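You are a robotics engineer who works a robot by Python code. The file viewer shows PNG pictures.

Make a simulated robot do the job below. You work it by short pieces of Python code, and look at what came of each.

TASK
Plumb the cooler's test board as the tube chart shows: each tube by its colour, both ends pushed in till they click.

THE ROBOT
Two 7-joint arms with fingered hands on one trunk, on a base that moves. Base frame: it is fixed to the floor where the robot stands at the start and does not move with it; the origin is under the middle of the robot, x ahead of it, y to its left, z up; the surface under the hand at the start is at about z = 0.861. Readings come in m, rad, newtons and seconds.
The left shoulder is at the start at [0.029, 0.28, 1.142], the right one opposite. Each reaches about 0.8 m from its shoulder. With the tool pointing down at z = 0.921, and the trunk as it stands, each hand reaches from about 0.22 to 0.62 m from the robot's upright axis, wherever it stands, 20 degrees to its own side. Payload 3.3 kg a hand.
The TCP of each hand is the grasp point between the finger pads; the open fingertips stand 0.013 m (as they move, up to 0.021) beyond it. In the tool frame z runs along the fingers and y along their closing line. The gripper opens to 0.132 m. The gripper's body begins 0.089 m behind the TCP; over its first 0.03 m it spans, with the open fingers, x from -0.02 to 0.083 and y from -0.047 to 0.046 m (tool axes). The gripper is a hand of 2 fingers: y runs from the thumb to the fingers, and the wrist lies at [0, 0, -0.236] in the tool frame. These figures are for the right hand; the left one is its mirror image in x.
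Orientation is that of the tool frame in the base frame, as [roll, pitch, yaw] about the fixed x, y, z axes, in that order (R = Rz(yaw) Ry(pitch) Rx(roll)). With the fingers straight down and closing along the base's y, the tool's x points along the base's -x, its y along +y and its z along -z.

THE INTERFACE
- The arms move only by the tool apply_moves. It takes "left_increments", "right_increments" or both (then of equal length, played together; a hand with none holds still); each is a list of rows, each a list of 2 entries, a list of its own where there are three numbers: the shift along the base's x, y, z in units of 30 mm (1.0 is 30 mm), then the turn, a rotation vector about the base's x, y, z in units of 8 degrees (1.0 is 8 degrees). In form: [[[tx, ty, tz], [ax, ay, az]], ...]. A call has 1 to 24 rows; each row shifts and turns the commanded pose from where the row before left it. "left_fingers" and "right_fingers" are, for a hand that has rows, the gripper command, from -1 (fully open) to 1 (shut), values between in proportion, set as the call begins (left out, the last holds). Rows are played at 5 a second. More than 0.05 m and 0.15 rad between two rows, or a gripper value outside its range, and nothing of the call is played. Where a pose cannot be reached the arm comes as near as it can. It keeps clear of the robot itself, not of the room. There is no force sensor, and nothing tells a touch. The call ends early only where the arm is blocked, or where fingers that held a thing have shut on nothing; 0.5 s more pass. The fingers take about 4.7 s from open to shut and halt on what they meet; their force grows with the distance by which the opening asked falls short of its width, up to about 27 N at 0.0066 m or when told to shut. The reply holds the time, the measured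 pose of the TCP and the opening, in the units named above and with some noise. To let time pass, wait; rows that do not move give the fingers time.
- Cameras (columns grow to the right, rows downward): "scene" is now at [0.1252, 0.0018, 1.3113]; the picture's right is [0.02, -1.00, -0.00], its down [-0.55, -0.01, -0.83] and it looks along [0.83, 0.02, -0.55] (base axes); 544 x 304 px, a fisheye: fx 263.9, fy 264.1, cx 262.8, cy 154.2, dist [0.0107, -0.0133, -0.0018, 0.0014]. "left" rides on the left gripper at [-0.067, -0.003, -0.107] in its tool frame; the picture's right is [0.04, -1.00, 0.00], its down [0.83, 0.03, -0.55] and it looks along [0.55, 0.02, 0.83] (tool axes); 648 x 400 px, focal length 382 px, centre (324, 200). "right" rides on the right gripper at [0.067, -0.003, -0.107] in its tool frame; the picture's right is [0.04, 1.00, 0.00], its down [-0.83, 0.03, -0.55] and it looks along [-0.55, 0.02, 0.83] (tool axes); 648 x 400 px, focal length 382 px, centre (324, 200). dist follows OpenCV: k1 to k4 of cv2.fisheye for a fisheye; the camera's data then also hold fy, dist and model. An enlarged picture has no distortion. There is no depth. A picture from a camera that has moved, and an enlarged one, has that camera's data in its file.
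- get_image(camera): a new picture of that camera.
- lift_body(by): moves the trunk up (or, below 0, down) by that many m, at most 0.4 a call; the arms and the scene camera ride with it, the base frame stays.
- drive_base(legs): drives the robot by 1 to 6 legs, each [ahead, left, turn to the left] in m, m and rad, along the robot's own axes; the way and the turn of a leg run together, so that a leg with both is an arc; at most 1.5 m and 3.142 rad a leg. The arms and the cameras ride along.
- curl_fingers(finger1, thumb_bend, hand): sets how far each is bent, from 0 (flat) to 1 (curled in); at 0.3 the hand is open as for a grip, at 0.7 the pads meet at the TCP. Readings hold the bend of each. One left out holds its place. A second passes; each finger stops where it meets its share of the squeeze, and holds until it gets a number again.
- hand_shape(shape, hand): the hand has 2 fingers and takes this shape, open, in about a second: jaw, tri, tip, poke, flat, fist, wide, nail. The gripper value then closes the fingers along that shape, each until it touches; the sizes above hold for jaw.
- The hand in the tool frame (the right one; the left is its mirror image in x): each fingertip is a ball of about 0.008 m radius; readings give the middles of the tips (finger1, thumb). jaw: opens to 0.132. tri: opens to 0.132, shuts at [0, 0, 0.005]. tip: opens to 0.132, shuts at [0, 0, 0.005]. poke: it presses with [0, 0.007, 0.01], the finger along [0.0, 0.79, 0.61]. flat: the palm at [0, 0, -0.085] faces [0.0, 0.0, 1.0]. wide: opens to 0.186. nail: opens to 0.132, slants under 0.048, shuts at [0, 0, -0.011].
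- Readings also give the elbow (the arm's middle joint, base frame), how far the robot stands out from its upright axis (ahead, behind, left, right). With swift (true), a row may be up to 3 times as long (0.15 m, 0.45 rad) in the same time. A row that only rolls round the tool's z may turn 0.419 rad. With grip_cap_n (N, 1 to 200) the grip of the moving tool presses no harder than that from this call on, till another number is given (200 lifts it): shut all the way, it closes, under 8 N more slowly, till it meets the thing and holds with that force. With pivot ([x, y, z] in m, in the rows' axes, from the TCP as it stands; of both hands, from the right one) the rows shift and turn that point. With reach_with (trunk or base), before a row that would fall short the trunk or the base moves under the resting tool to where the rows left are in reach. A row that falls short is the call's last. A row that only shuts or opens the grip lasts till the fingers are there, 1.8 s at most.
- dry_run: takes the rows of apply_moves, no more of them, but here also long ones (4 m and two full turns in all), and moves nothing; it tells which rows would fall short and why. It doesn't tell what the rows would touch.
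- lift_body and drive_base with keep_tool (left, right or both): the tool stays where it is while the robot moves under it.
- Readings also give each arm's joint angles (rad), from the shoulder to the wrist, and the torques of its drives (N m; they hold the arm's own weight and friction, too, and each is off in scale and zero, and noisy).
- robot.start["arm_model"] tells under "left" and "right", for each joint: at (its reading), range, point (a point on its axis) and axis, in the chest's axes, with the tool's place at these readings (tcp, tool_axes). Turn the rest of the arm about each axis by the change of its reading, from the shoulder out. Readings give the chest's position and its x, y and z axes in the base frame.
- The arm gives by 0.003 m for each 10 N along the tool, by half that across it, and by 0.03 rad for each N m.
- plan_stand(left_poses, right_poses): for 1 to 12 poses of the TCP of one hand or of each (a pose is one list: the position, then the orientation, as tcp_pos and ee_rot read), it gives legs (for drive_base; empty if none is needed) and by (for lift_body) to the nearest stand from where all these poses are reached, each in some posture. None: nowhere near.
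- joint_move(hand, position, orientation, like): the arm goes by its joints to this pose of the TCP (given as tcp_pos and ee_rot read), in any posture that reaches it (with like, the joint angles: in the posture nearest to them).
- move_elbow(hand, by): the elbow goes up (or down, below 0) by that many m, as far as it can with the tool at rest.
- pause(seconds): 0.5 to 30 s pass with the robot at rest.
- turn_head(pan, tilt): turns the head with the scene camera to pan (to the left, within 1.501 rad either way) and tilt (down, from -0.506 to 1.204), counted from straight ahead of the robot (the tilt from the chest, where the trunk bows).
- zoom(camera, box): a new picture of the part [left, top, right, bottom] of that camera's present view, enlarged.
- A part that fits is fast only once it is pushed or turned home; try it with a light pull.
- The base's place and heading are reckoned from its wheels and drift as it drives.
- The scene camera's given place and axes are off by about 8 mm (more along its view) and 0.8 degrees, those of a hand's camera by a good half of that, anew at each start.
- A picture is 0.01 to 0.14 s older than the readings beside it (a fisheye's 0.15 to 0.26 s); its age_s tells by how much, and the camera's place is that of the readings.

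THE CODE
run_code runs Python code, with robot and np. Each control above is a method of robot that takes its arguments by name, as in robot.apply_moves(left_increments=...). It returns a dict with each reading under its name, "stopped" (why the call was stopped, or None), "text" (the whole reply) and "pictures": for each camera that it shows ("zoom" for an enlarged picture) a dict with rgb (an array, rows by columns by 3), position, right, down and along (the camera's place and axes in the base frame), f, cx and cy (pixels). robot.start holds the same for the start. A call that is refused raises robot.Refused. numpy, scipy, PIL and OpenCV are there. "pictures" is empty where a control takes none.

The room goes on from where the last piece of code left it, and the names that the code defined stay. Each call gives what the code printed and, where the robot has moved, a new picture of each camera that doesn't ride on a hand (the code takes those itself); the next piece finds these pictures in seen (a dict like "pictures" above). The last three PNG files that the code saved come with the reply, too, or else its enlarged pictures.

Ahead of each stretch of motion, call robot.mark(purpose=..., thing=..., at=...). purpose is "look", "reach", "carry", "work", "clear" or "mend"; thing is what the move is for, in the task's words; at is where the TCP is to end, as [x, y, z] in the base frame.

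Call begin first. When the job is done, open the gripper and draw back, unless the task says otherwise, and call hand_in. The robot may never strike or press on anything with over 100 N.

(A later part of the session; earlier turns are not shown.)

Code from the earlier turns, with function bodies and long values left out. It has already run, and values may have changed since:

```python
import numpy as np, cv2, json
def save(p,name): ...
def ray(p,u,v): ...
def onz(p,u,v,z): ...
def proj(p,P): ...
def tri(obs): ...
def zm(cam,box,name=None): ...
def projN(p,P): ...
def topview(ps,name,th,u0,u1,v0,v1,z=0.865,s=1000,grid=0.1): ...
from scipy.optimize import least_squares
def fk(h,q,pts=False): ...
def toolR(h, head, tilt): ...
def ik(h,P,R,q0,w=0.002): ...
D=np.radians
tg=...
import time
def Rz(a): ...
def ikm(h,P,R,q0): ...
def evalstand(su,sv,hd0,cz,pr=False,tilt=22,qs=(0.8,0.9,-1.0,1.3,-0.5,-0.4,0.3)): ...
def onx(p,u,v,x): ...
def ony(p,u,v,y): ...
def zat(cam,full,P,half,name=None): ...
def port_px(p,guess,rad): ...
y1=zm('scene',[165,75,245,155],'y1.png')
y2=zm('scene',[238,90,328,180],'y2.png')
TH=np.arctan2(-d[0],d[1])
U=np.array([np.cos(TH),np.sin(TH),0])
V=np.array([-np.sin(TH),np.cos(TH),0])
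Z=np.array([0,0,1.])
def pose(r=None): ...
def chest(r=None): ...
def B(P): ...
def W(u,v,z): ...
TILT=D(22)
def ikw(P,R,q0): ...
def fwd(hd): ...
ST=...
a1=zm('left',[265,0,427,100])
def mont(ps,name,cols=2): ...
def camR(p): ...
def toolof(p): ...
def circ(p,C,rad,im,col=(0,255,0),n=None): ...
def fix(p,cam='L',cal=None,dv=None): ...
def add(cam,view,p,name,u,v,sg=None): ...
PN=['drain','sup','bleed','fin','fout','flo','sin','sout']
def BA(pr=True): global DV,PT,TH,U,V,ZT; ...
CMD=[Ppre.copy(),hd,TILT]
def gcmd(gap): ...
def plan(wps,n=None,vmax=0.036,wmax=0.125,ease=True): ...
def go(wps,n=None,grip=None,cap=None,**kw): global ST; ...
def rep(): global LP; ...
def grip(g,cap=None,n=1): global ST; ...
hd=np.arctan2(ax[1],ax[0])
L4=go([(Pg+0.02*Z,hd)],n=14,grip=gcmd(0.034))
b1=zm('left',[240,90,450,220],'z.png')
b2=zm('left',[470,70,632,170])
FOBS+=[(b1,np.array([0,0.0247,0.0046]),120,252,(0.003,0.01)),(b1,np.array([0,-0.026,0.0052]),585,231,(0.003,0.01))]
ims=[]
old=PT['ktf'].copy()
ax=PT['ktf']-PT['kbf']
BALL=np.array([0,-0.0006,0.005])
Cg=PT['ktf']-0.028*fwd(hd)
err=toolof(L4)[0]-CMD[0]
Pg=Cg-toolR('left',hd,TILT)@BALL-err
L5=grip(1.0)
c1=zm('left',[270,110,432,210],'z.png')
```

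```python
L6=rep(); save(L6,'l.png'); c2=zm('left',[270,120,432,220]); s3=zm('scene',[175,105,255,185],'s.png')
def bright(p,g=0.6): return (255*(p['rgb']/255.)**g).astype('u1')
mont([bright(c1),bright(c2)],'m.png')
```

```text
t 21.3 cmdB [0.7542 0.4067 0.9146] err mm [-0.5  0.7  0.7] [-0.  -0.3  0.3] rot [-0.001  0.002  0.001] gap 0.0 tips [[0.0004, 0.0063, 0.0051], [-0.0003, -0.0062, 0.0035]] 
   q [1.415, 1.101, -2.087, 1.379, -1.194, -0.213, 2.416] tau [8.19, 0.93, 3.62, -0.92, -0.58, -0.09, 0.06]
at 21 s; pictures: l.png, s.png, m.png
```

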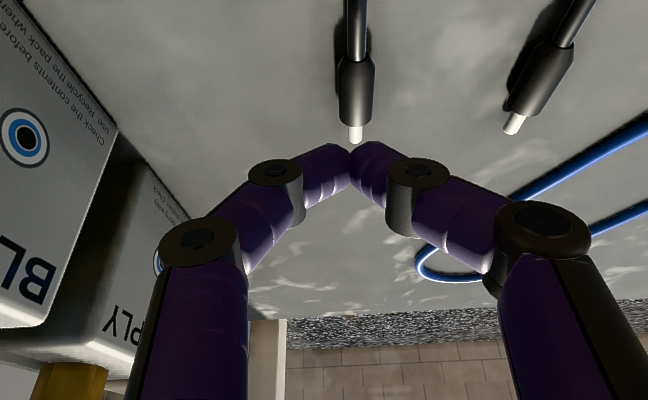

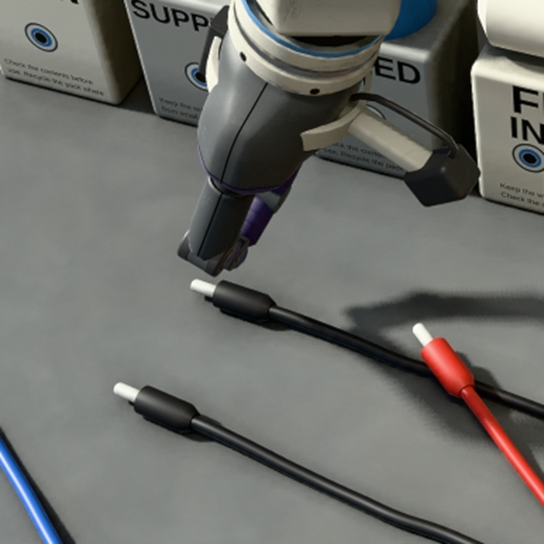

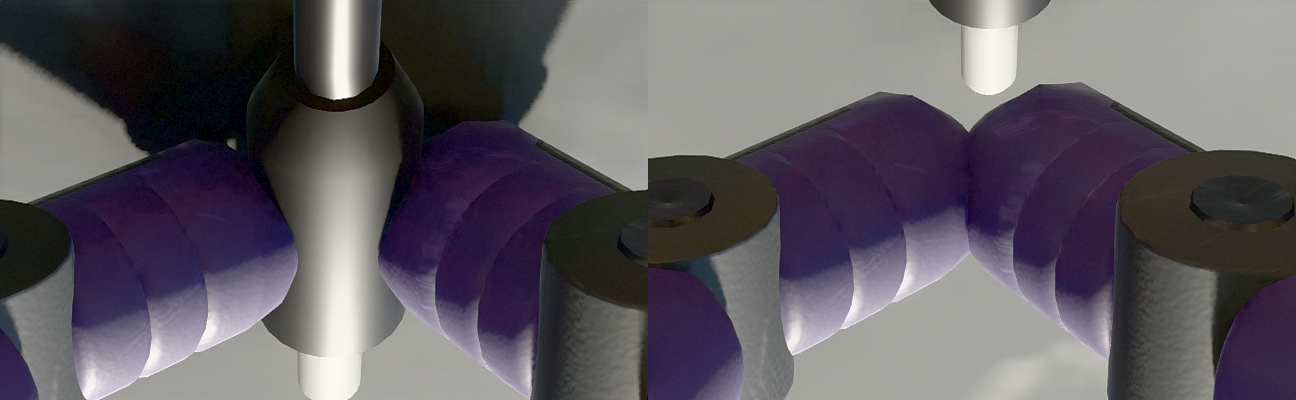

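```python
CMD[0]=0.5*(pose()[0]+toolof(L6)[0])
qn=np.array(ST['left_joint angles'])
for tl in (0,5):
  for n in PN:
    q,e,m=ikw(PT[n]-0.016*U-0.01*Z,toolR('left',TH,D(tl)),np.r_[qn[:6],1.0]); print(tl,n,np.round(q,2),round(e,4),round(m,2))
for n in ('bkn','bkf','yA','yB','rR','blf','bln'):
    u,v,z,h=tg[n]; q,e,m=ikw(W(u,v-0.025,0.86),toolR('left',TH+D(h),0),np.r_[qn[:6],1.0+D(h)]); print(n,np.round(q,2),round(e,4),round(m,2))
def onu(p,u,v,uu):
    o,d=ray(p,u,v); return o+d*(uu-o@U)/(d@U)
def onv(p,u,v,vv):
    o,d=ray(p,u,v); return o+d*(vv-o@V)/(d@V)
UF=PT['bleed']@U; q1=fix(y1,'S'); q2=fix(y2,'S')
t=onu(q1,490,268,UF); print('bleed top front',B(t),'top back',B(onz(q1,533,205,t[2])),'knob foot front',B(onz(q1,432,251,t[2])),'knob top',B(onv(q1,438,143,PT['bleed']@V)))
print('canister end',B(onv(q2,826-544,137,0.198)),B(onv(q2,818-544,85,0.208)),B(onv(q2,800-544,172,0.208)))
print('float',B(onv(q2,938-544,115,0.1417)),B(onv(q2,930-544,197,0.1417)))
```

```text
0 drain [ 0.91  1.05 -2.53  0.2  -0.02  0.96  0.99] 0.0269 0.04
0 sup [ 1.08  0.91 -2.54  0.27 -0.34  0.97  0.84] 0.0021 0.02
0 bleed [ 1.24  0.85 -2.15  0.47 -0.9   0.58  0.48] 0.0004 0.42
0 fin [ 1.3   0.76 -2.07  0.61 -0.97  0.41  0.62] 0.0 0.5
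0 fout [ 1.31  0.59 -2.09  0.53 -1.    0.42  0.72] 0.0001 0.47
0 flo [ 1.32  0.32 -2.45  0.4  -0.81  0.69  1.07] 0.0016 0.12
0 sin [ 1.31  0.14 -2.56  0.31 -0.71  0.74  1.29] 0.0177 0.01
0 sout [ 1.31  0.04 -2.56  0.29 -0.66  0.69  1.41] 0.0383 0.01
5 drain [ 0.87  1.06 -2.43  0.21 -0.03  0.91  0.94] 0.0165 0.13
5 sup [ 1.14  1.02 -2.15  0.45 -0.7   0.64  0.44] 0.0005 0.41
5 bleed [ 1.29  1.03 -2.07  0.83 -0.82  0.31  0.57] 0.0 0.5
5 fin [ 1.33  0.91 -2.01  0.91 -0.89  0.19  0.72] 0.0 0.55
5 fout [ 1.35  0.75 -2.02  0.87 -0.92  0.17  0.84] 0.0 0.54
5 flo [ 1.33  0.45 -2.07  0.6  -0.97  0.27  0.91] 0.0 0.5
5 sin [ 1.31  0.12 -2.56  0.33 -0.72  0.67  1.3 ] 0.0068 0.01
5 sout [ 1.3   0.02 -2.56  0.29 -0.68  0.62  1.41] 0.0284 0.01
bkn [ 1.16  1.45 -2.07  1.59 -0.67 -0.07  2.2 ] 0.0 0.5
bkf [ 1.12  1.26 -1.92  1.21 -0.79  0.12  2.13] 0.0 0.65
yA [ 1.24  0.08 -2.56  0.29 -0.65  0.68  1.46] 0.0231 0.01
yB [ 1.24 -0.04 -2.56  0.3  -0.66  0.64  0.88] 0.0321 0.01
rR [ 1.23  0.6  -2.07  0.57 -0.92  0.37  1.46] 0.0 0.5
blf [ 0.97  1.56 -2.07  1.99 -0.51 -0.38 -1.38] 0.0 0.5
bln [ 0.64  1.65 -2.07  2.06 -0.15 -0.42 -1.57] 0.0 0.46
bleed top front [0.8565 0.3493 0.9552] top back [0.9092 0.3468 0.9552] knob foot front [0.8589 0.382  0.9552] knob top [0.888  0.3865 0.9999]
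canister end [0.8768 0.198  0.9828] [0.8929 0.208  1.001 ] [0.868  0.208  0.9637]
float [0.8578 0.1417 1.028 ] [0.881  0.1417 0.9549]
at 21 s; pictures: none, as the robot has not moved
```

```python
c3=zm('left',[275,50,437,150],'z.png')
robot.mark(purpose='mend',thing='black tube',at=[0.847,0.126,0.86])
ST=robot.hand_shape(shape='nail',hand='left'); rep()
TILT=D(8)
tip=onz(fix(c2),989-648,74,0.868); print(tip-PT['ktf'])
Cg=tip-0.028*fwd(hd); Cg[2]=0.870
BALL=np.array([0,-0.0003,-0.011])
Pg=Cg-toolR('left',hd,TILT)@BALL
L7=go([(Pg+0.028*Z,hd)],n=12,grip=gcmd(0.026)); save(L7,'l.png')
c4=zm('left',[240,120,480,268]); mont([bright(c4)],'m.png',1)
```

```text
t 22.2 cmdB [0.7539 0.4069 0.9151] err mm [-0.3  0.5 -0. ] [ 0.2 -0.6 -0.3] rot [-0.001  0.002  0.001] gap 0.1245 tips [[-0.0002, 0.0717, 0.0069], [-0.0001, -0.0712, 0.0069]] 
   q [1.415, 1.101, -2.087, 1.379, -1.194, -0.213, 2.416] tau [8.72, 1.34, 3.68, -0.64, -0.54, -0.13, 0.04]
[-0.0023  0.0026 -0.0007]
t 25.2 cmdB [0.7502 0.4123 0.8871] err mm [0.1 0.1 0.5] [-0.4  0.4  0.5] rot [ 0.002 -0.001  0.   ] gap 0.0256 tips [[0.0005, 0.0205, -0.0101], [0.0005, -0.0221, -0.0105]] 
   q [1.33, 1.248, -2.054, 1.339, -0.937, -0.038, 2.217] tau [7.05, 2.99, 3.78, -0.47, -0.18, -0.04, 0.06]
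at 25 s; pictures: scene, z.png, l.png, m.png
```

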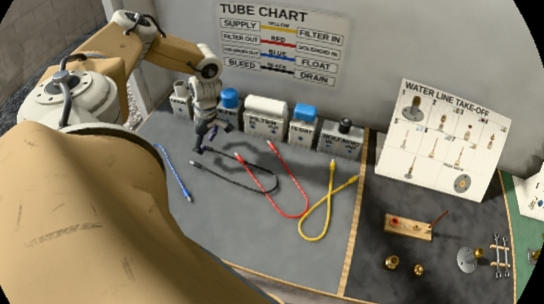

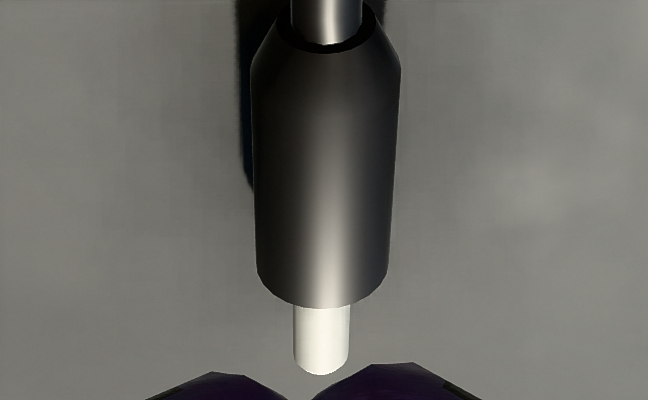

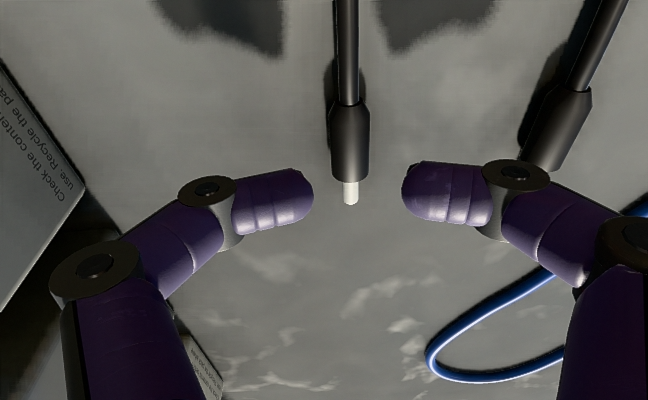

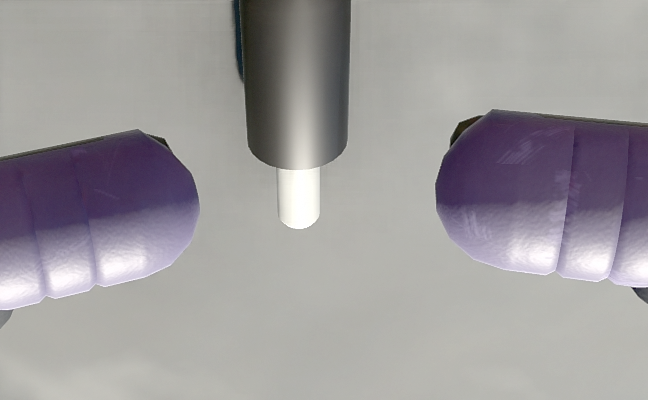

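```python
tip=onz(fix(c4),299,212,0.868); print(B(tip))
BALL=np.array([0.0005,-0.0008,-0.0103])
Cg=tip-0.028*fwd(hd); Cg[2]=0.8700
err=toolof(L7)[0]-CMD[0]; err[2]=0
Pg=Cg-toolR('left',hd,TILT)@BALL-err
L8=go([(Pg,hd)],n=5); save(L8,'l.png')
c4=zm('left',[240,120,480,268]); mont([bright(c4)],'m.png',1)
```

```text
[0.7513 0.4393 0.868 ]
t 26.3 cmdB [0.7503 0.4119 0.8597] err mm [0.2 0.4 1.6] [-1.   0.7  1. ] rot [0.001 0.002 0.001] gap 0.026 tips [[0.0005, 0.0205, -0.0101], [0.0005, -0.0221, -0.0105]] 
   q [1.237, 1.183, -2.058, 1.248, -0.855, -0.005, 2.218] tau [6.71, 2.77, 3.74, -0.18, 0.12, 0.17, 0.09]
at 26 s; pictures: scene, l.png, m.png
```

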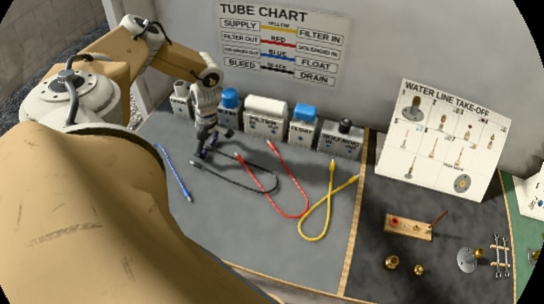

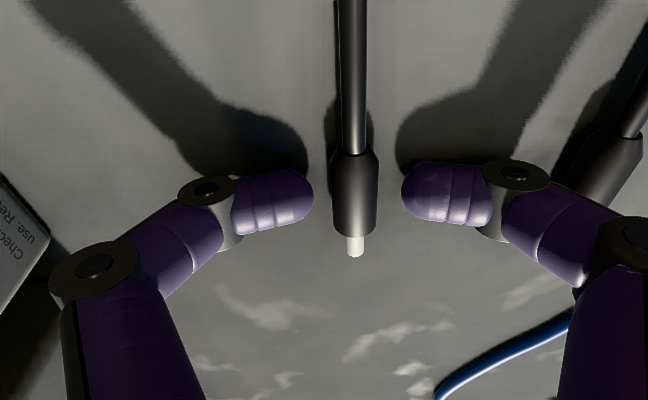

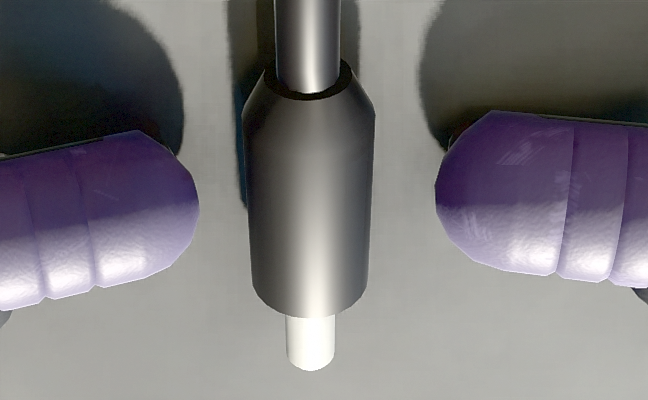

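```python
L9=grip(1.0,cap=5); c5=zm('left',[240,120,480,268]); mont([bright(c5)],'m.png',1)
```

```text
None
t 27.8 cmdB [0.7503 0.4119 0.8597] err mm [-0.1 -0.1  1.1] [-1.2  0.2  0.6] rot [0.    0.001 0.   ] gap 0.0103 tips [[-0.0011, 0.0118, -0.011], [-0.0003, -0.0142, -0.0119]] 
   q [1.236, 1.183, -2.058, 1.25, -0.852, -0.007, 2.22] tau [7.68, 3.97, 3.27, -0.6, -0.34, -0.03, 0.05]
at 28 s; pictures: scene, m.png
```

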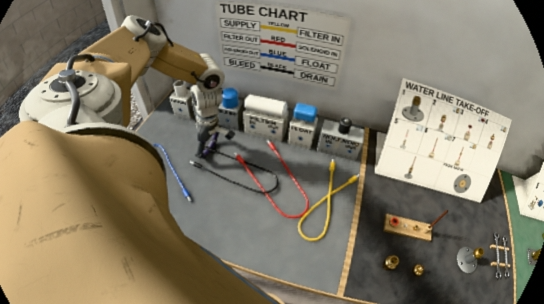

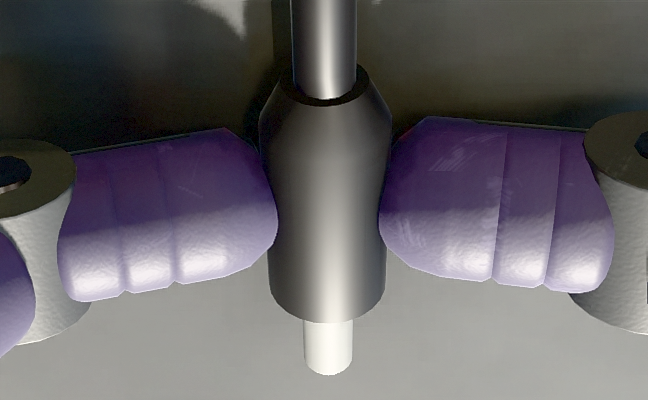

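```python
robot.mark(purpose='carry',thing='black tube',at=(PT['bleed']-0.05*U).tolist())
try: L10=go([(CMD[0]+0.035*Z,hd)],n=5)
except RuntimeError: L10=rep()
save(L10,'l.png'); c6=zm('left',[240,120,480,268]); mont([bright(c5),bright(c6)],'m.png'); s3=zm('scene',[175,105,255,185],'s.png')
```

```text
t 29.2 cmdB [0.7503 0.4119 0.8947] err mm [-0.3 -0.1  1.7] [-0.  -0.3  0.9] rot [0.002 0.001 0.001] gap 0.0096 tips [[-0.0011, 0.0118, -0.011], [-0.0003, -0.0142, -0.0119]] 
   q [1.339, 1.267, -2.019, 1.356, -0.979, -0.049, 2.206] tau [7.12, 2.04, 3.91, -1.02, -0.34, 0.02, 0.03]
at 29 s; pictures: scene, l.png, m.png, s.png
```

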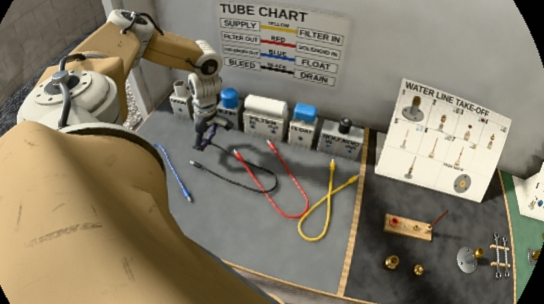

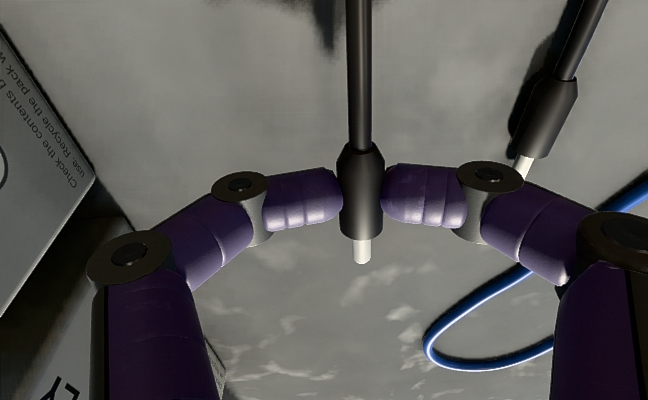

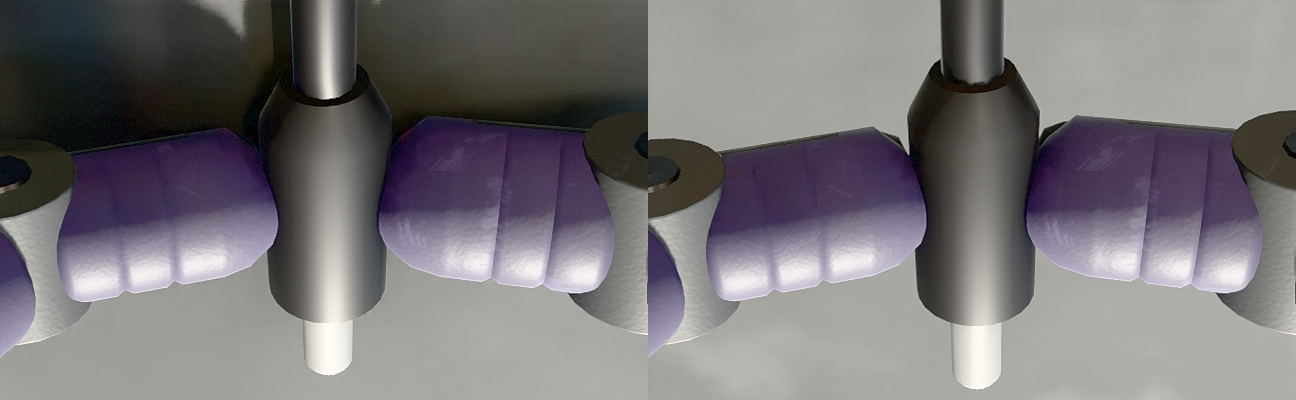

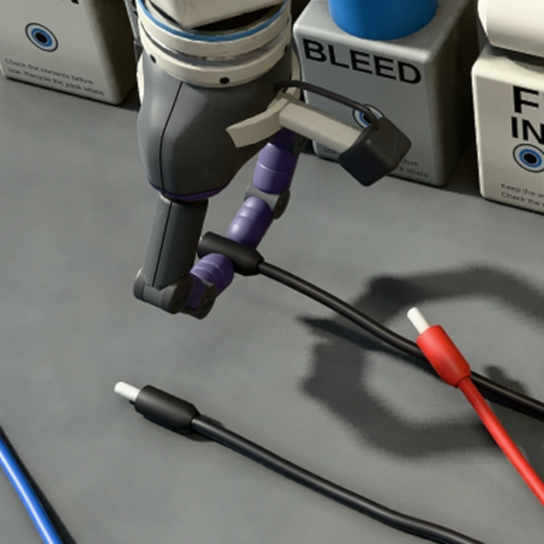

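```python
from scipy.ndimage import map_coordinates
DIM=np.array([0.003,0.007,0.0047,0.013,0.038,0.044])  # rt,rs,rb,Lt,L2,L3
def axis(x): return np.array([np.cos(x[4])*np.cos(x[3]),np.cos(x[4])*np.sin(x[3]),np.sin(x[4])])
def contour(x,dim,cam):
    rt,rs,rb,Lt,L2,L3=dim; a=axis(x); T=x[:3]
    w=cam-T; sc=-(w@a); w=w-(w@a)*a; h=np.linalg.norm(w); e1=w/h; e2=np.cross(a,e1)
    P=[];Tn=[];tag=[]
    def pt(s,r,ph): return T-s*a+r*(np.cos(ph)*e1+np.sin(ph)*e2)
    def arc(s,r,phs,t):
        for ph in phs: P.append(pt(s,r,ph));Tn.append(-np.sin(ph)*e1+np.cos(ph)*e2);tag.append(t)
    def side(s0,r0,s1,r1,fr,t):
        k=(r1-r0)/(s1-s0); ph=np.arccos(np.clip((r0+k*(sc-s0))/h,-1,1))
        for sg in (1,-1):
            A_,B_=pt(s0,r0,sg*ph),pt(s1,r1,sg*ph)
            for f in fr: P.append(A_+(B_-A_)*f);Tn.append((B_-A_)/np.linalg.norm(B_-A_));tag.append(t)
    arc(0,rt,np.linspace(-1.2,1.2,13),0); side(0,rt,Lt,rt,np.linspace(0.1,0.55,6),1)
    arc(Lt,rs,np.linspace(-1.3,1.3,21),2); side(Lt,rs,L2,rs,np.linspace(0.03,0.17,5),3); side(Lt,rs,L2,rs,np.linspace(0.25,0.85,8),4); side(Lt,rs,L2,rs,np.linspace(0.92,0.97,2),5)
    side(L2,rs,L3,rb,np.linspace(0.2,0.8,6),6); arc(L3,rb,np.linspace(-2.0,2.0,19),7)
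    return np.array(P),np.array(Tn),np.array(tag)
def edges(p,P,Tn,rng):
    a=np.stack(projN(p,P),1); b=np.stack(projN(p,P+1e-4*Tn),1); t=b-a; t/=np.linalg.norm(t,axis=1)[:,None]+1e-12; n=np.stack([-t[:,1],t[:,0]],1)
    if '_g' not in p: p['_g']=cv2.GaussianBlur((255*(p['rgb']/255.)**0.8),(0,0),0.9)
    s=np.arange(-rng-1,rng+1.01,0.25); Q=a[:,None]+s[None,:,None]*n[:,None]
    I=np.stack([map_coordinates(p['_g'][...,c],[Q[...,1],Q[...,0]],order=1,mode='nearest') for c in range(3)],-1)
    g=np.linalg.norm(I[:,8:]-I[:,:-8],axis=2); s=s[4:-4]
    k=(g*np.exp(-0.5*(s/(0.8*rng))**2)).argmax(1); d=np.zeros(len(k)); gm=g[np.arange(len(k)),k]
    for i in range(len(k)):
        sl=slice(max(0,k[i]-7),k[i]+8); w=np.maximum(g[i,sl]-0.6*g[i,sl].max(),0); d[i]=(w*s[sl]).sum()/(w.sum()+1e-9)
    H,Wd=p['rgb'].shape[:2]; ok=(gm>4)&(a[:,0]>3)&(a[:,0]<Wd-4)&(a[:,1]>3)&(a[:,1]<H-4)
    return a+d[:,None]*n,n,ok
def fitsl(ps,x0,held=False,prior=None,dim=None,rngs=(2.0,1.5,1.0,0.6,0.4,0.3),freedim=False,name='fit.png'):
    x=np.array(x0,float); dim=(DIM if dim is None else dim).copy()
    for rmm in rngs:
        E=[]
        for p in ps:
            P,Tn,tag=contour(x,dim,p['position']); sc=p['f']/((x[:3]-p['position'])@p['along'])/1000
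            q,n,ok=edges(p,P,Tn,max(2,round(rmm*sc)))
            if held: ok&=tag!=4
            E.append((q,n,ok))
        def f(y):
            dm=dim.copy()
            if freedim: dm[[0,2,3,4,5]]=y[5:]
            res=[]
            for p,(q,n,ok) in zip(ps,E):
                P,_,_=contour(y[:5],dm,p['position']); res.append(((np.stack(projN(p,P),1)-q)*n).sum(1)[ok])
            if prior: res.append(np.array(prior(y)))
            if rmm>0.7: res.append((y[:5]-x)/np.array([.002,.002,.002,.1,.05]))
            if freedim: res.append((y[5:]-DIM[[0,2,3,4,5]])/0.003)
            return np.concatenate(res)
        y0=np.r_[x,dim[[0,2,3,4,5]]] if freedim else x
        s=least_squares(f,y0,loss='soft_l1' if rmm>0.7 else 'cauchy',f_scale=1.0 if rmm>0.5 else 0.6,x_scale=np.r_[[.001]*3,.03,.03,[.001]*(len(y0)-5)],max_nfev=25)
        x=s.x[:5]
        if freedim: dim[[0,2,3,4,5]]=s.x[5:]
    ims=[]
    for p in ps:
        im=bright(p,0.7).copy(); P,_,tag=contour(x,dim,p['position'])
        for a in np.stack(projN(p,P),1): cv2.circle(im,(int(a[0]*8),int(a[1]*8)),9,(0,255,0),-1,cv2.LINE_AA,3)
        ims.append(im)
    if name: mont(ims,name,min(2,len(ims)))
    print('fit tipB',B(x[:3]),'yawB %.1f pitch %.1f'%(np.degrees(x[3]-TH),np.degrees(x[4])),'med %.2f n %d'%(np.median(np.abs(s.fun)),len(s.fun)),dim if freedim else '')
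    return (x,dim,ims) if freedim else x
def init_on(p,tippx,backpx,z=0.868):
    T=onz(p,*tippx,z); Bk=onz(p,*backpx,z); d=T-Bk; return np.r_[T,np.arctan2(d[1],d[0]),0]
ims=[];dims=[]
for p,tp,bp in [(a1,(319,325),(314,15)),(b2,(830-648,361),(1060-648,28)),(c3,(321,354),(327,22)),(c4,(311,355),(308,78))]:
    q=fix(p); x,dm,im=fitsl([q],init_on(q,tp,bp),prior=lambda y:[y[4]/0.01]*8,freedim=True,name=None); ims+=im; dims.append(dm)
mont(ims,'m.png')
```

```text
fit tipB [0.755  0.4366 0.8687] yawB 85.3 pitch -0.0 med 0.22 n 117 [0.0028 0.007  0.0033 0.0147 0.0403 0.0439]
fit tipB [0.6827 0.441  0.8688] yawB 82.5 pitch -0.0 med 0.20 n 114 [0.0031 0.007  0.0045 0.014  0.038  0.043 ]
fit tipB [0.752  0.4372 0.8696] yawB 86.6 pitch -0.0 med 0.25 n 120 [0.0028 0.007  0.0045 0.0145 0.0385 0.0435]
fit tipB [0.7511 0.439  0.869 ] yawB 86.5 pitch 0.0 med 0.20 n 119 [0.0028 0.007  0.0046 0.0145 0.0387 0.0437]
at 29 s; pictures: m.png
```

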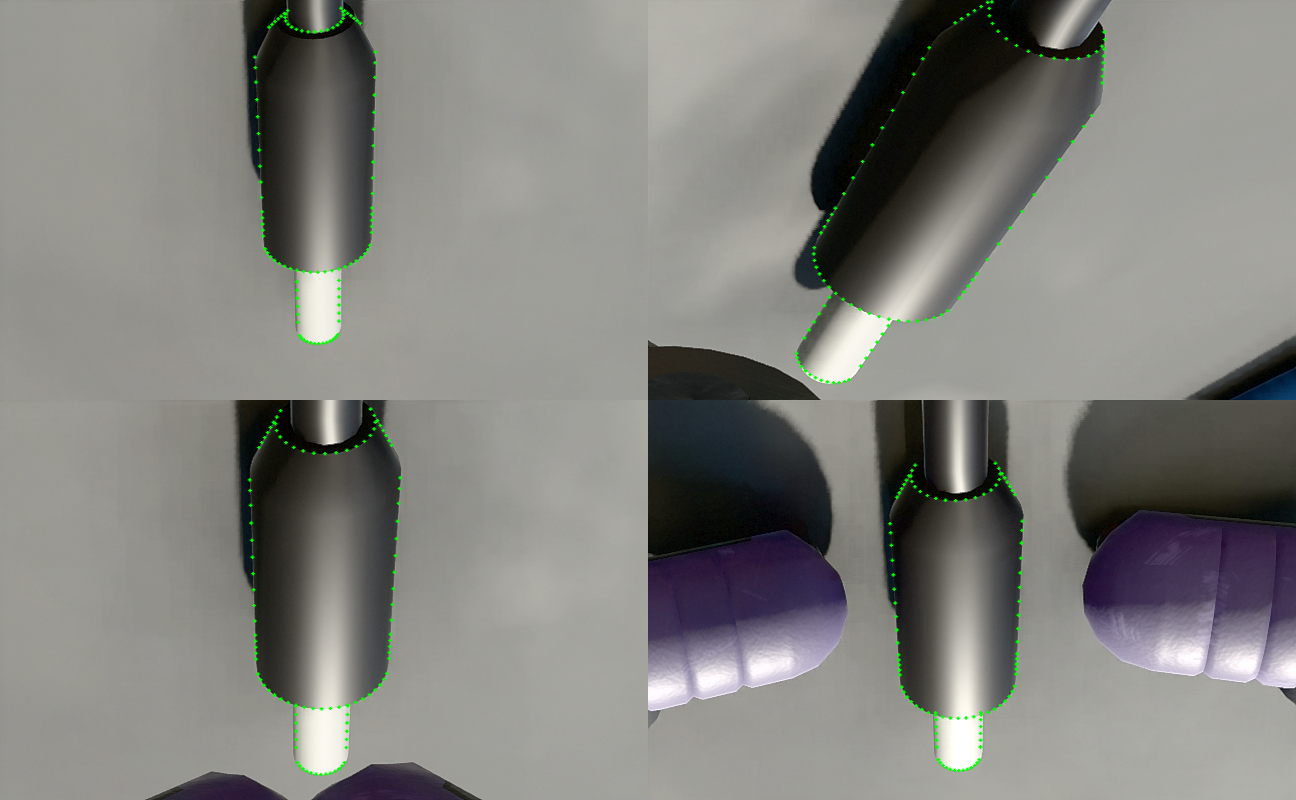

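```python
DIM=np.array([0.00285,0.007,0.0046,0.0145,0.0387,0.0437])
def totool(x,p):
    P,R_=toolof(p); return R_.T@(x[:3]-P),R_.T@axis(x)
def fromtool(t,a,p):
    P,R_=toolof(p); d=R_@a; return np.r_[P+R_@t,np.arctan2(d[1],d[0]),np.arcsin(d[2])]
def held(name='fit.png',x0=None):
    global HT,HA,HP
    HP=[zm('left',[281,125,443,225]),zm('left',[281,185,443,285])]; ps=[fix(p) for p in HP]
    x=fitsl(ps,fromtool(HT,HA,HP[0]) if x0 is None else x0,held=True,name=name); HT,HA=totool(x,HP[0])
    s=HT[0]/HA[0]; print('  in tool tip',HT,'axis',HA,'pitch in tool %.1f'%np.degrees(-np.arcsin(HA[2])),'gripped at s=%.4f z=%.4f'%(s,(HT-s*HA)[2]))
    return x
q=fix(c5); x5=fitsl([q],init_on(q,(328,358),(323,84),0.869),held=True,name=None); HT,HA=totool(x5,c5); print(HT,HA,HT-HT[0]/HA[0]*HA)
x=held(); x=held()
```

```text
fit tipB [0.7486 0.4393 0.869 ] yawB 87.3 pitch 0.0 med 0.21 n 89 
[ 0.028  -0.0027 -0.0048] [ 0.9897 -0.033   0.1391] [ 0.     -0.0017 -0.0088]
fit tipB [0.7499 0.4387 0.9068] yawB 86.8 pitch 5.8 med 0.30 n 99 
  in tool tip [ 0.0283 -0.0025 -0.0073] axis [ 0.9989 -0.0243  0.0398] pitch in tool -2.3 gripped at s=0.0283 z=-0.0085
fit tipB [0.7499 0.4387 0.9068] yawB 86.9 pitch 5.8 med 0.31 n 98 
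  in tool tip [ 0.0283 -0.0025 -0.0073] axis [ 0.9989 -0.0245  0.04  ] pitch in tool -2.3 gripped at s=0.0283 z=-0.0085
at 29 s; pictures: fit.png
```

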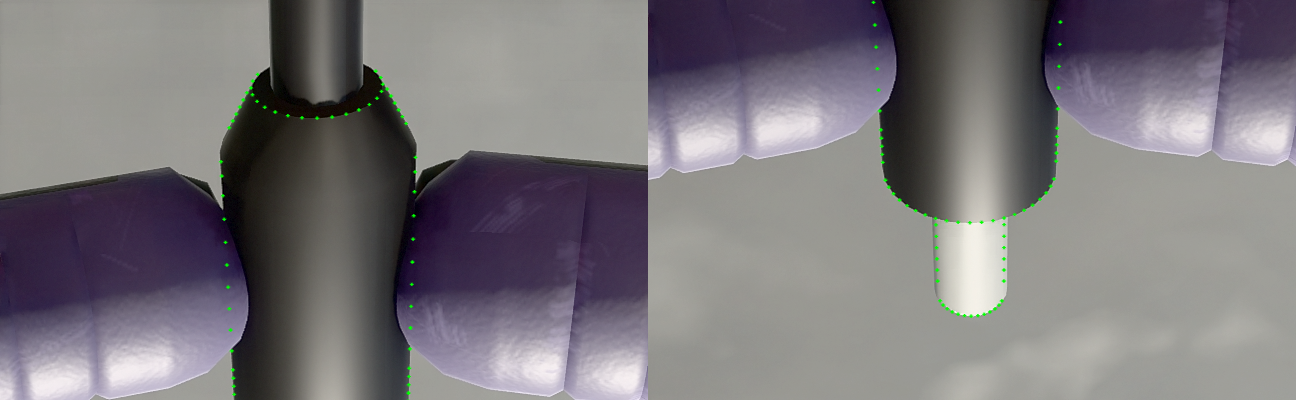

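```python
TILT=D(6)
def tcp_for(tip,head,tilt=None): return tip-toolR('left',head,TILT if tilt is None else tilt)@HT
hI=TH-np.arctan2(-HA[1],HA[0])
Pt=tcp_for(PT['bleed']-0.02*U,hI)
robot.mark(purpose='carry',thing='black tube',at=Pt.tolist())
L11=go([(Pt,hI)]); save(L11,'l.png'); x=held(); d1=zat('left',fix(L11),PT['bleed'],40,'z.png')
```

```text
t 33.4 cmdB [0.8091 0.3847 0.8929] err mm [-1.1  0.9  1. ] [-0.9  1.2  0.7] rot [-0.002 -0.002  0.005] gap 0.0088 tips [[-0.0011, 0.0118, -0.011], [-0.0001, -0.0147, -0.0112]] 
   q [1.384, 1.192, -2.138, 1.173, -0.761, 0.133, 0.66] tau [7.46, 2.48, 3.51, -1.26, -0.05, -0.05, -0.01]
fit tipB [0.8423 0.3882 0.8961] yawB 0.2 pitch 6.4 med 1.03 n 46 
  in tool tip [ 0.0342 -0.0031  0.0011] axis [ 0.9997 -0.0222 -0.005 ] pitch in tool 0.3 gripped at s=0.0342 z=0.0013
at 35 s; pictures: scene, l.png, fit.png, z.png
```

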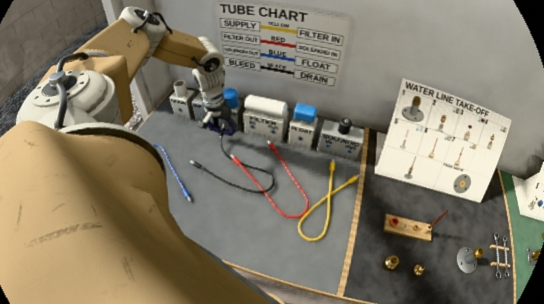

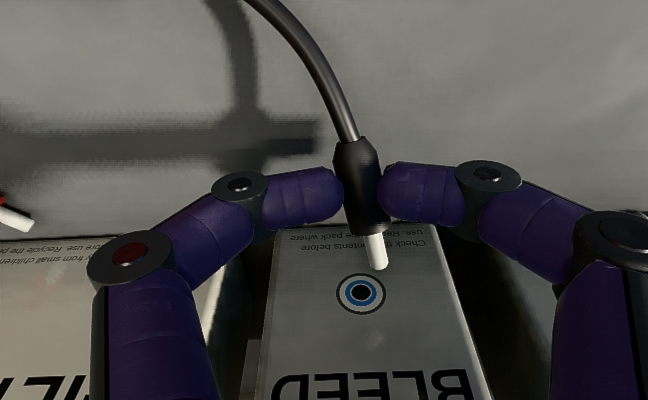

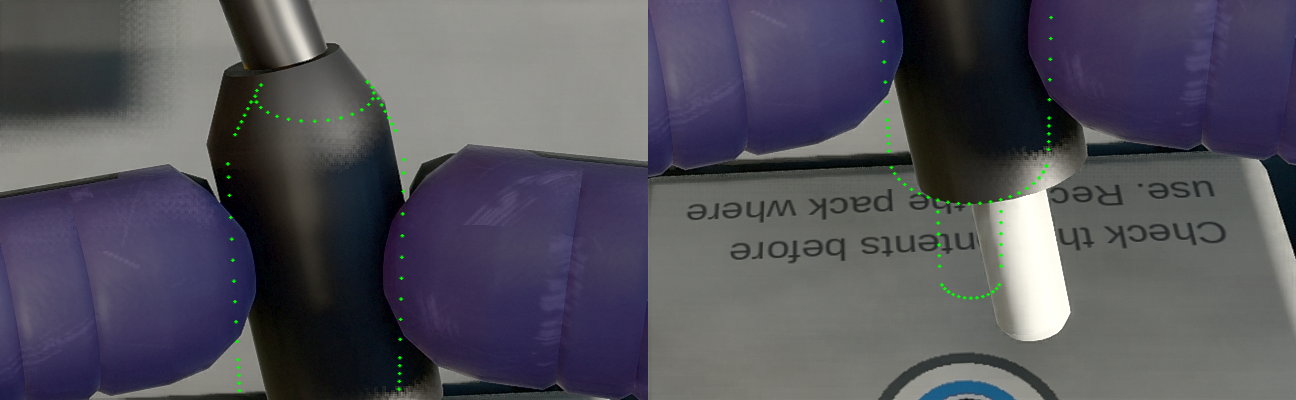

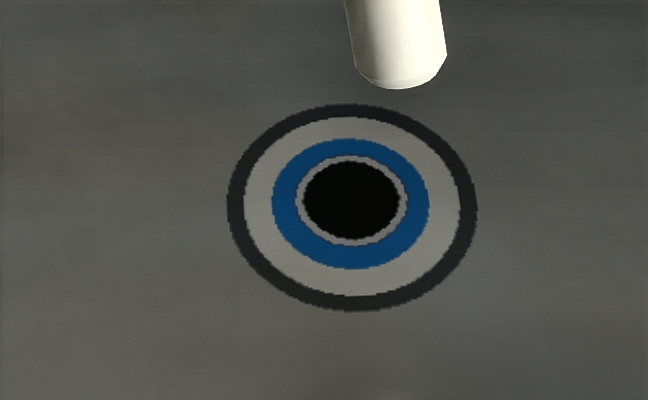

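```python
def score(ps,x,hold=True):
    tot=0;cnt=0
    for p in ps:
        if '_s' not in p: p['_s']=cv2.GaussianBlur((255*(p['rgb']/255.)**0.7),(0,0),2.5)
        P,Tn,tag=contour(x,DIM,p['position']); a=np.stack(projN(p,P),1); b=np.stack(projN(p,P+1e-4*Tn),1); t=b-a; t/=np.linalg.norm(t,axis=1)[:,None]+1e-12; n=np.stack([-t[:,1],t[:,0]],1)
        H,Wd=p['rgb'].shape[:2]; ok=(a[:,0]>7)&(a[:,0]<Wd-8)&(a[:,1]>7)&(a[:,1]<H-8)
        if hold: ok&=tag!=4
        A1=np.round(a+5*n).astype(int)[ok];A2=np.round(a-5*n).astype(int)[ok]
        g=np.linalg.norm(p['_s'][A1[:,1],A1[:,0]]-p['_s'][A2[:,1],A2[:,0]],axis=1); tot+=np.sqrt(g).sum(); cnt+=ok.sum()
    return tot/max(cnt,60)
def cem(fun,m,sd,it=7,n=160,seed=0):
    rg=np.random.default_rng(seed); m=np.array(m,float); C=np.diag(np.array(sd)**2); best=(fun(m),m)
    for i in range(it):
        X=rg.multivariate_normal(m,C,n*(2 if i==0 else 1)); X[0]=best[1]; s=np.array([fun(x) for x in X]); k=np.argsort(-s)[:n//10]
        best=(s[k[0]],X[k[0]].copy()); m=X[k].mean(0); C=np.cov(X[k].T)*1.1+np.diag((np.array(sd)*0.02)**2)
    return best[1]
def held(name='fit.png',wide=1.0):
    global HT,HA,HP,HX
    HP=[zm('left',[281,120,443,220]),zm('left',[281,185,443,285])]; ps=[fix(p) for p in HP]; P,R_=toolof(HP[0])
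    def mk(y):
        a=axis([0,0,0,y[3],y[4]]); t=np.array([0,y[1],y[2]])+y[0]*a; d=R_@a; return np.r_[P+R_@t,np.arctan2(d[1],d[0]),np.arcsin(d[2])]
    s=HT[0]/HA[0]; g=HT-s*HA
    y=cem(lambda y:score(ps,mk(y)),[s,g[1],g[2],np.arctan2(HA[1],HA[0]),np.arcsin(HA[2])],np.array([.0012,.0006,.0008,.12,.18])*wide)
    x=fitsl(ps,mk(y),held=True,name=name,rngs=(1.0,0.6,0.6,0.4,0.3)); HT,HA=totool(x,HP[0]); HX=x
    s=HT[0]/HA[0]; print('  in tool tip',HT,'yaw %.1f pitch %.1f'%(np.degrees(np.arctan2(-HA[1],HA[0])),np.degrees(-np.arcsin(HA[2]))),'gripped at s=%.4f y=%.4f z=%.4f'%(s,*(HT-s*HA)[1:]))
    return x
HT=np.array([0.0283,-0.0025,-0.0073]);HA=np.array([0.9989,-0.0245,0.04])
HA=axis([0,0,0,-0.2,-0.25]); HT=np.array([0,-0.0018,-0.0085])+0.0283*HA
t0=time.time(); x=held(); print(time.time()-t0); s3=zm('scene',[180,85,280,185],'s.png')
```

```text
fit tipB [0.8336 0.3921 0.9089] yawB 7.4 pitch 23.4 med 0.53 n 93 
  in tool tip [ 0.0283 -0.0062 -0.0117] yaw 8.6 pitch 17.5 gripped at s=0.0300 y=-0.0019 z=-0.0027
4.12523341178894
at 35 s; pictures: fit.png, s.png
```

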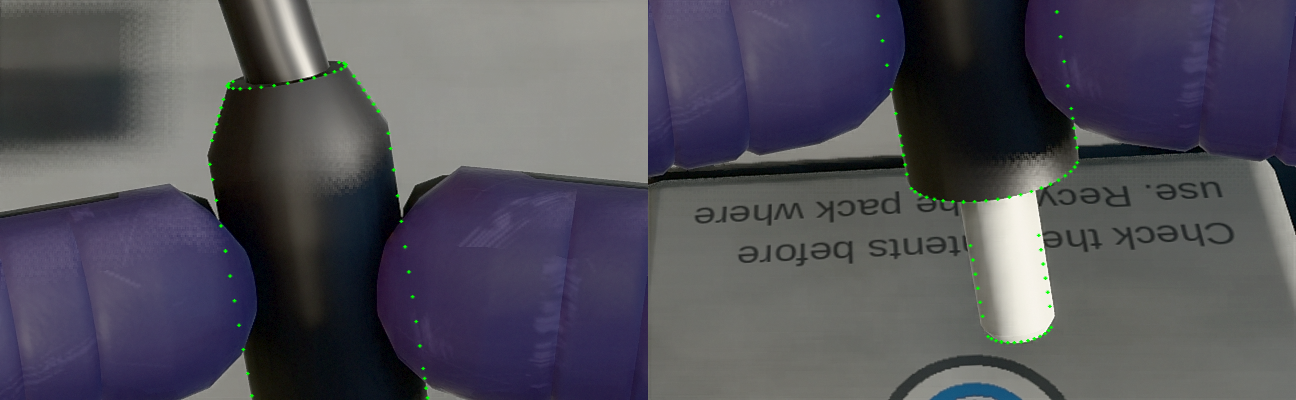

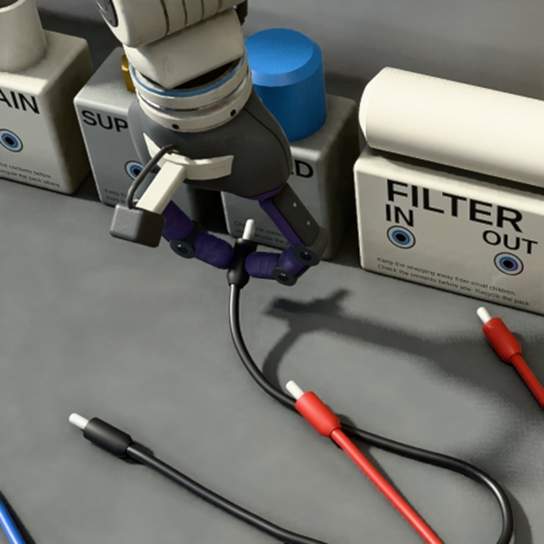

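```python
e1=zm('left',[308,130,416,197]); e2=zm('left',[315,210,423,277]); s4=zm('scene',[205,105,255,155])
mont([bright(e1),bright(e2),bright(s4)],'m.png')
add('L','L11',d1,'bleed',351,200); s=BA()
```

```text
L [-0.0097  0.0038  0.0027 -0.0027 -0.0003  0.0009] [0.0004 0.0008 0.0004 0.0039 0.0023 0.0036]
S [ 0.0067 -0.0014  0.0032  0.0002  0.0047 -0.0014]
th,u,z,table [-0.3469  0.86    0.9014  0.8608] [0.0064 0.003  0.0012 0.0009]
v [ 0.5762  0.4811  0.3853  0.2979  0.2279  0.139   0.05   -0.0206]
chi2 12.990911031020287 40 max 1.939468583504241 31 27
at 35 s; pictures: m.png
```

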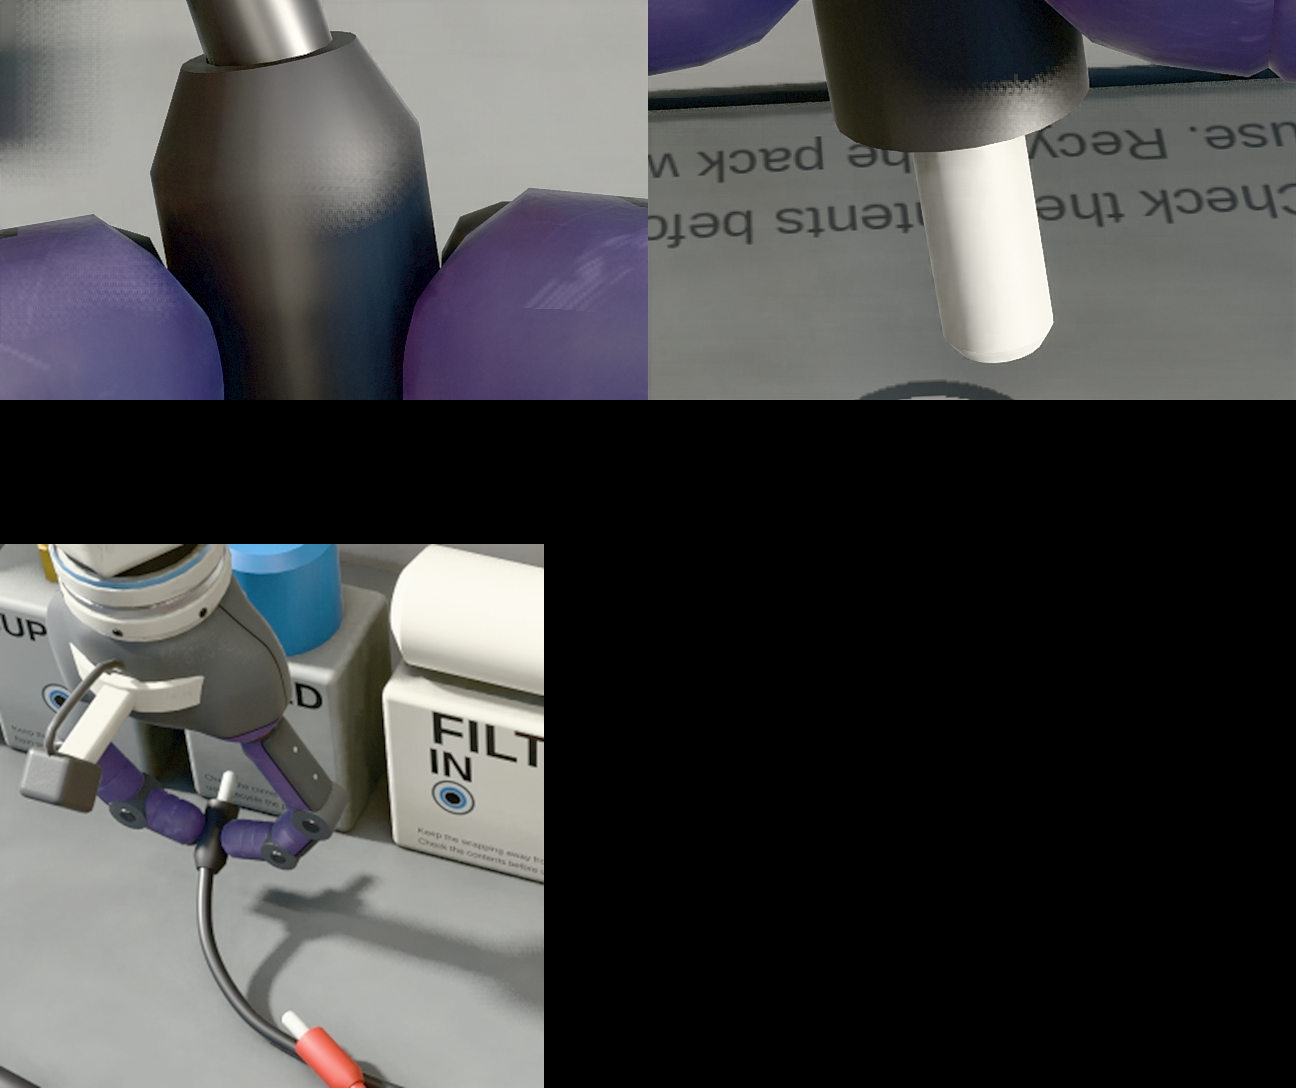

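```python
TILT=D(4)
Pd=CMD[0].copy(); Pd[2]=0.857
robot.mark(purpose='mend',thing='black tube',at=Pd.tolist())
L12=go([(Pd,hI)],n=6); save(L12,'l.png')
HA=axis([0,0,0,-0.1,0.05]); HT=np.array([0,-0.0018,-0.0095])+0.029*HA
x=held()
```

```text
t 36.5 cmdB [0.8106 0.3814 0.857 ] err mm [-2.1  0.2  2.2] [-2.4  1.2  2.2] rot [ 0.003 -0.002  0.003] gap 0.0099 tips [[-0.0001, 0.0114, -0.0112], [0.0005, -0.0128, -0.0119]] 
   q [1.244, 1.073, -2.135, 0.983, -0.686, 0.244, 0.667] tau [6.6, 2.08, 2.44, -1.39, 0.3, 0.11, 0.01]
fit tipB [0.8402 0.3914 0.87  ] yawB 10.9 pitch 6.2 med 0.91 n 63 
  in tool tip [ 0.0324 -0.0096 -0.0086] yaw 12.3 pitch 2.1 gripped at s=0.0332 y=-0.0026 z=-0.0073
at 37 s; pictures: scene, l.png, fit.png
```

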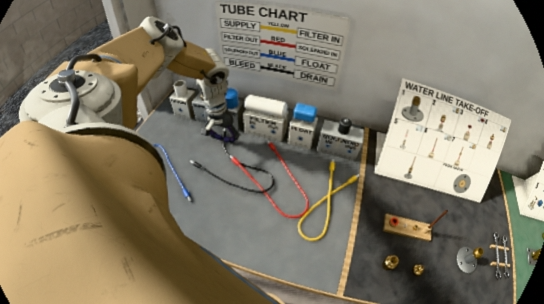

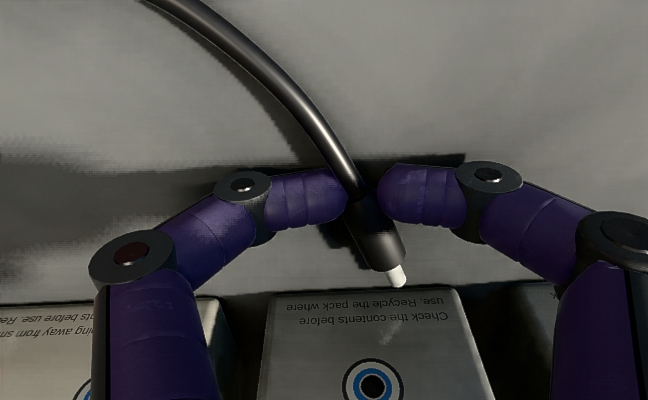

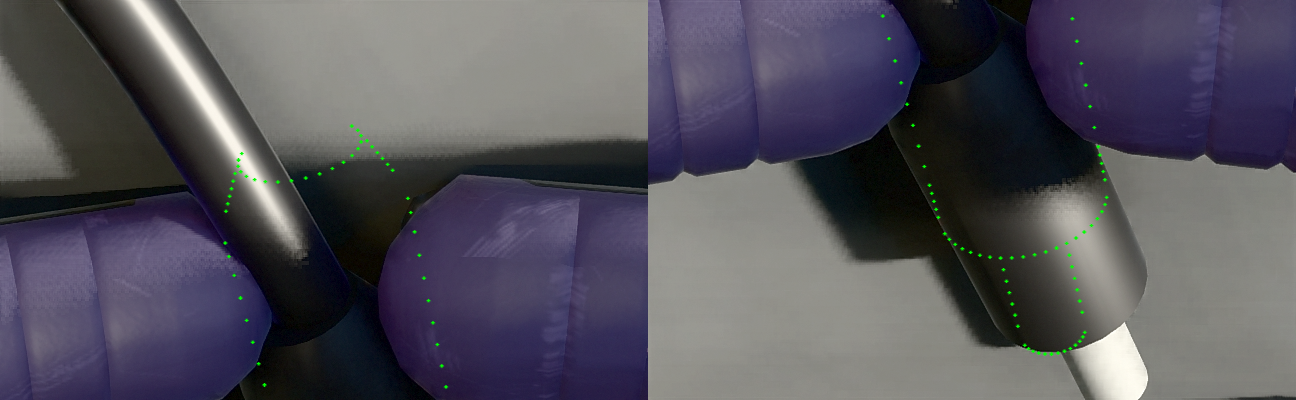

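```python
e3=zm('left',[290,185,476,300]); q=fix(e3)
def fit_table(q,x0,wide=1.0,name='fit.png',zsd=0.0005,psd=0.02):
    ps=q if isinstance(q,list) else [q]
    def mk(y): 
        x=np.array(y); x[:3]=y[:3]+0.024*axis(y); return x
    y0=np.array(x0); y0[:3]=x0[:3]-0.024*axis(x0)
    y=cem(lambda y:score(ps,mk(y),False),y0,[.0012*wide,.0012*wide,zsd,.06*min(wide,2),psd])
    return fitsl(ps,mk(y),rngs=(1.0,0.6,0.6,0.4,0.3),name=name)
x=fit_table(q,init_on(fix(L12),(399,282),(355,197),0.869)); s3=zm('scene',[180,85,280,185],'s.png')
```

```text
fit tipB [0.8491 0.397  0.8693] yawB 19.2 pitch -1.2 med 0.25 n 89
at 37 s; pictures: fit.png, s.png
```

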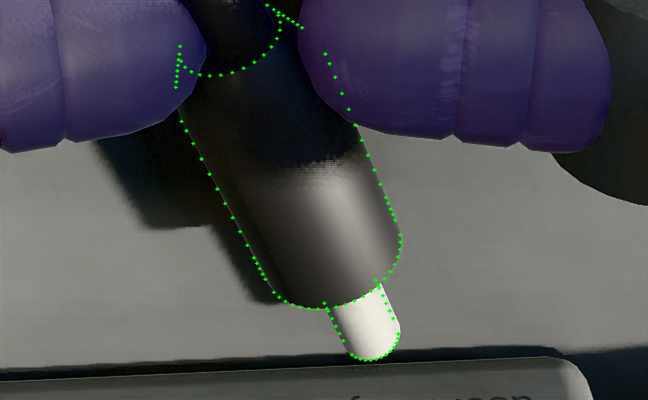

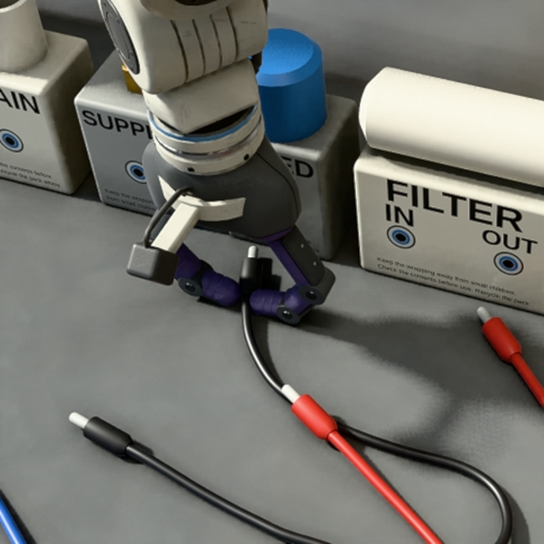

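```python
h2=TH+D(13); Cg=x[:3]-0.028*axis(x); Cg[2]=0.8735
Pg=Cg-toolR('left',h2,TILT)@BALL
robot.mark(purpose='mend',thing='black tube',at=Pg.tolist())
go([(CMD[0]+0.005*Z,hI)],n=3,grip=gcmd(0.027),cap=200)
L13=go([(Pg,h2)],n=4); save(L13,'l.png')
e3=zm('left',[250,130,493,280]); x=fit_table(fix(e3),x,wide=3)
```

```text
t 38.4 cmdB [0.8106 0.3814 0.862 ] err mm [-0.7  0.7 -0.7] [-2.   0.5  0. ] rot [0.002 0.001 0.002] gap 0.0274 tips [[0.0001, 0.0214, -0.0108], [-0.0001, -0.0233, -0.0103]] 
   q [1.255, 1.08, -2.135, 0.993, -0.695, 0.237, 0.661] tau [8.56, 3.38, 2.81, -2.07, -0.05, 0.05, 0.05]
t 39.8 cmdB [0.8231 0.3871 0.8632] err mm [-0.1  1.6  0.8] [-1.7  2.7 -0.9] rot [ 0.003  0.001 -0.001] gap 0.028 tips [[0.0001, 0.0214, -0.0108], [-0.0001, -0.0215, -0.0108]] 
   q [1.211, 1.035, -2.068, 0.86, -0.75, 0.279, 0.845] tau [9.27, 4.21, 2.85, -1.7, 0.06, -0.05, 0.09]
fit tipB [0.8339 0.4129 0.8715] yawB 37.0 pitch 6.6 med 0.53 n 47
at 40 s; pictures: scene, l.png, fit.png
```

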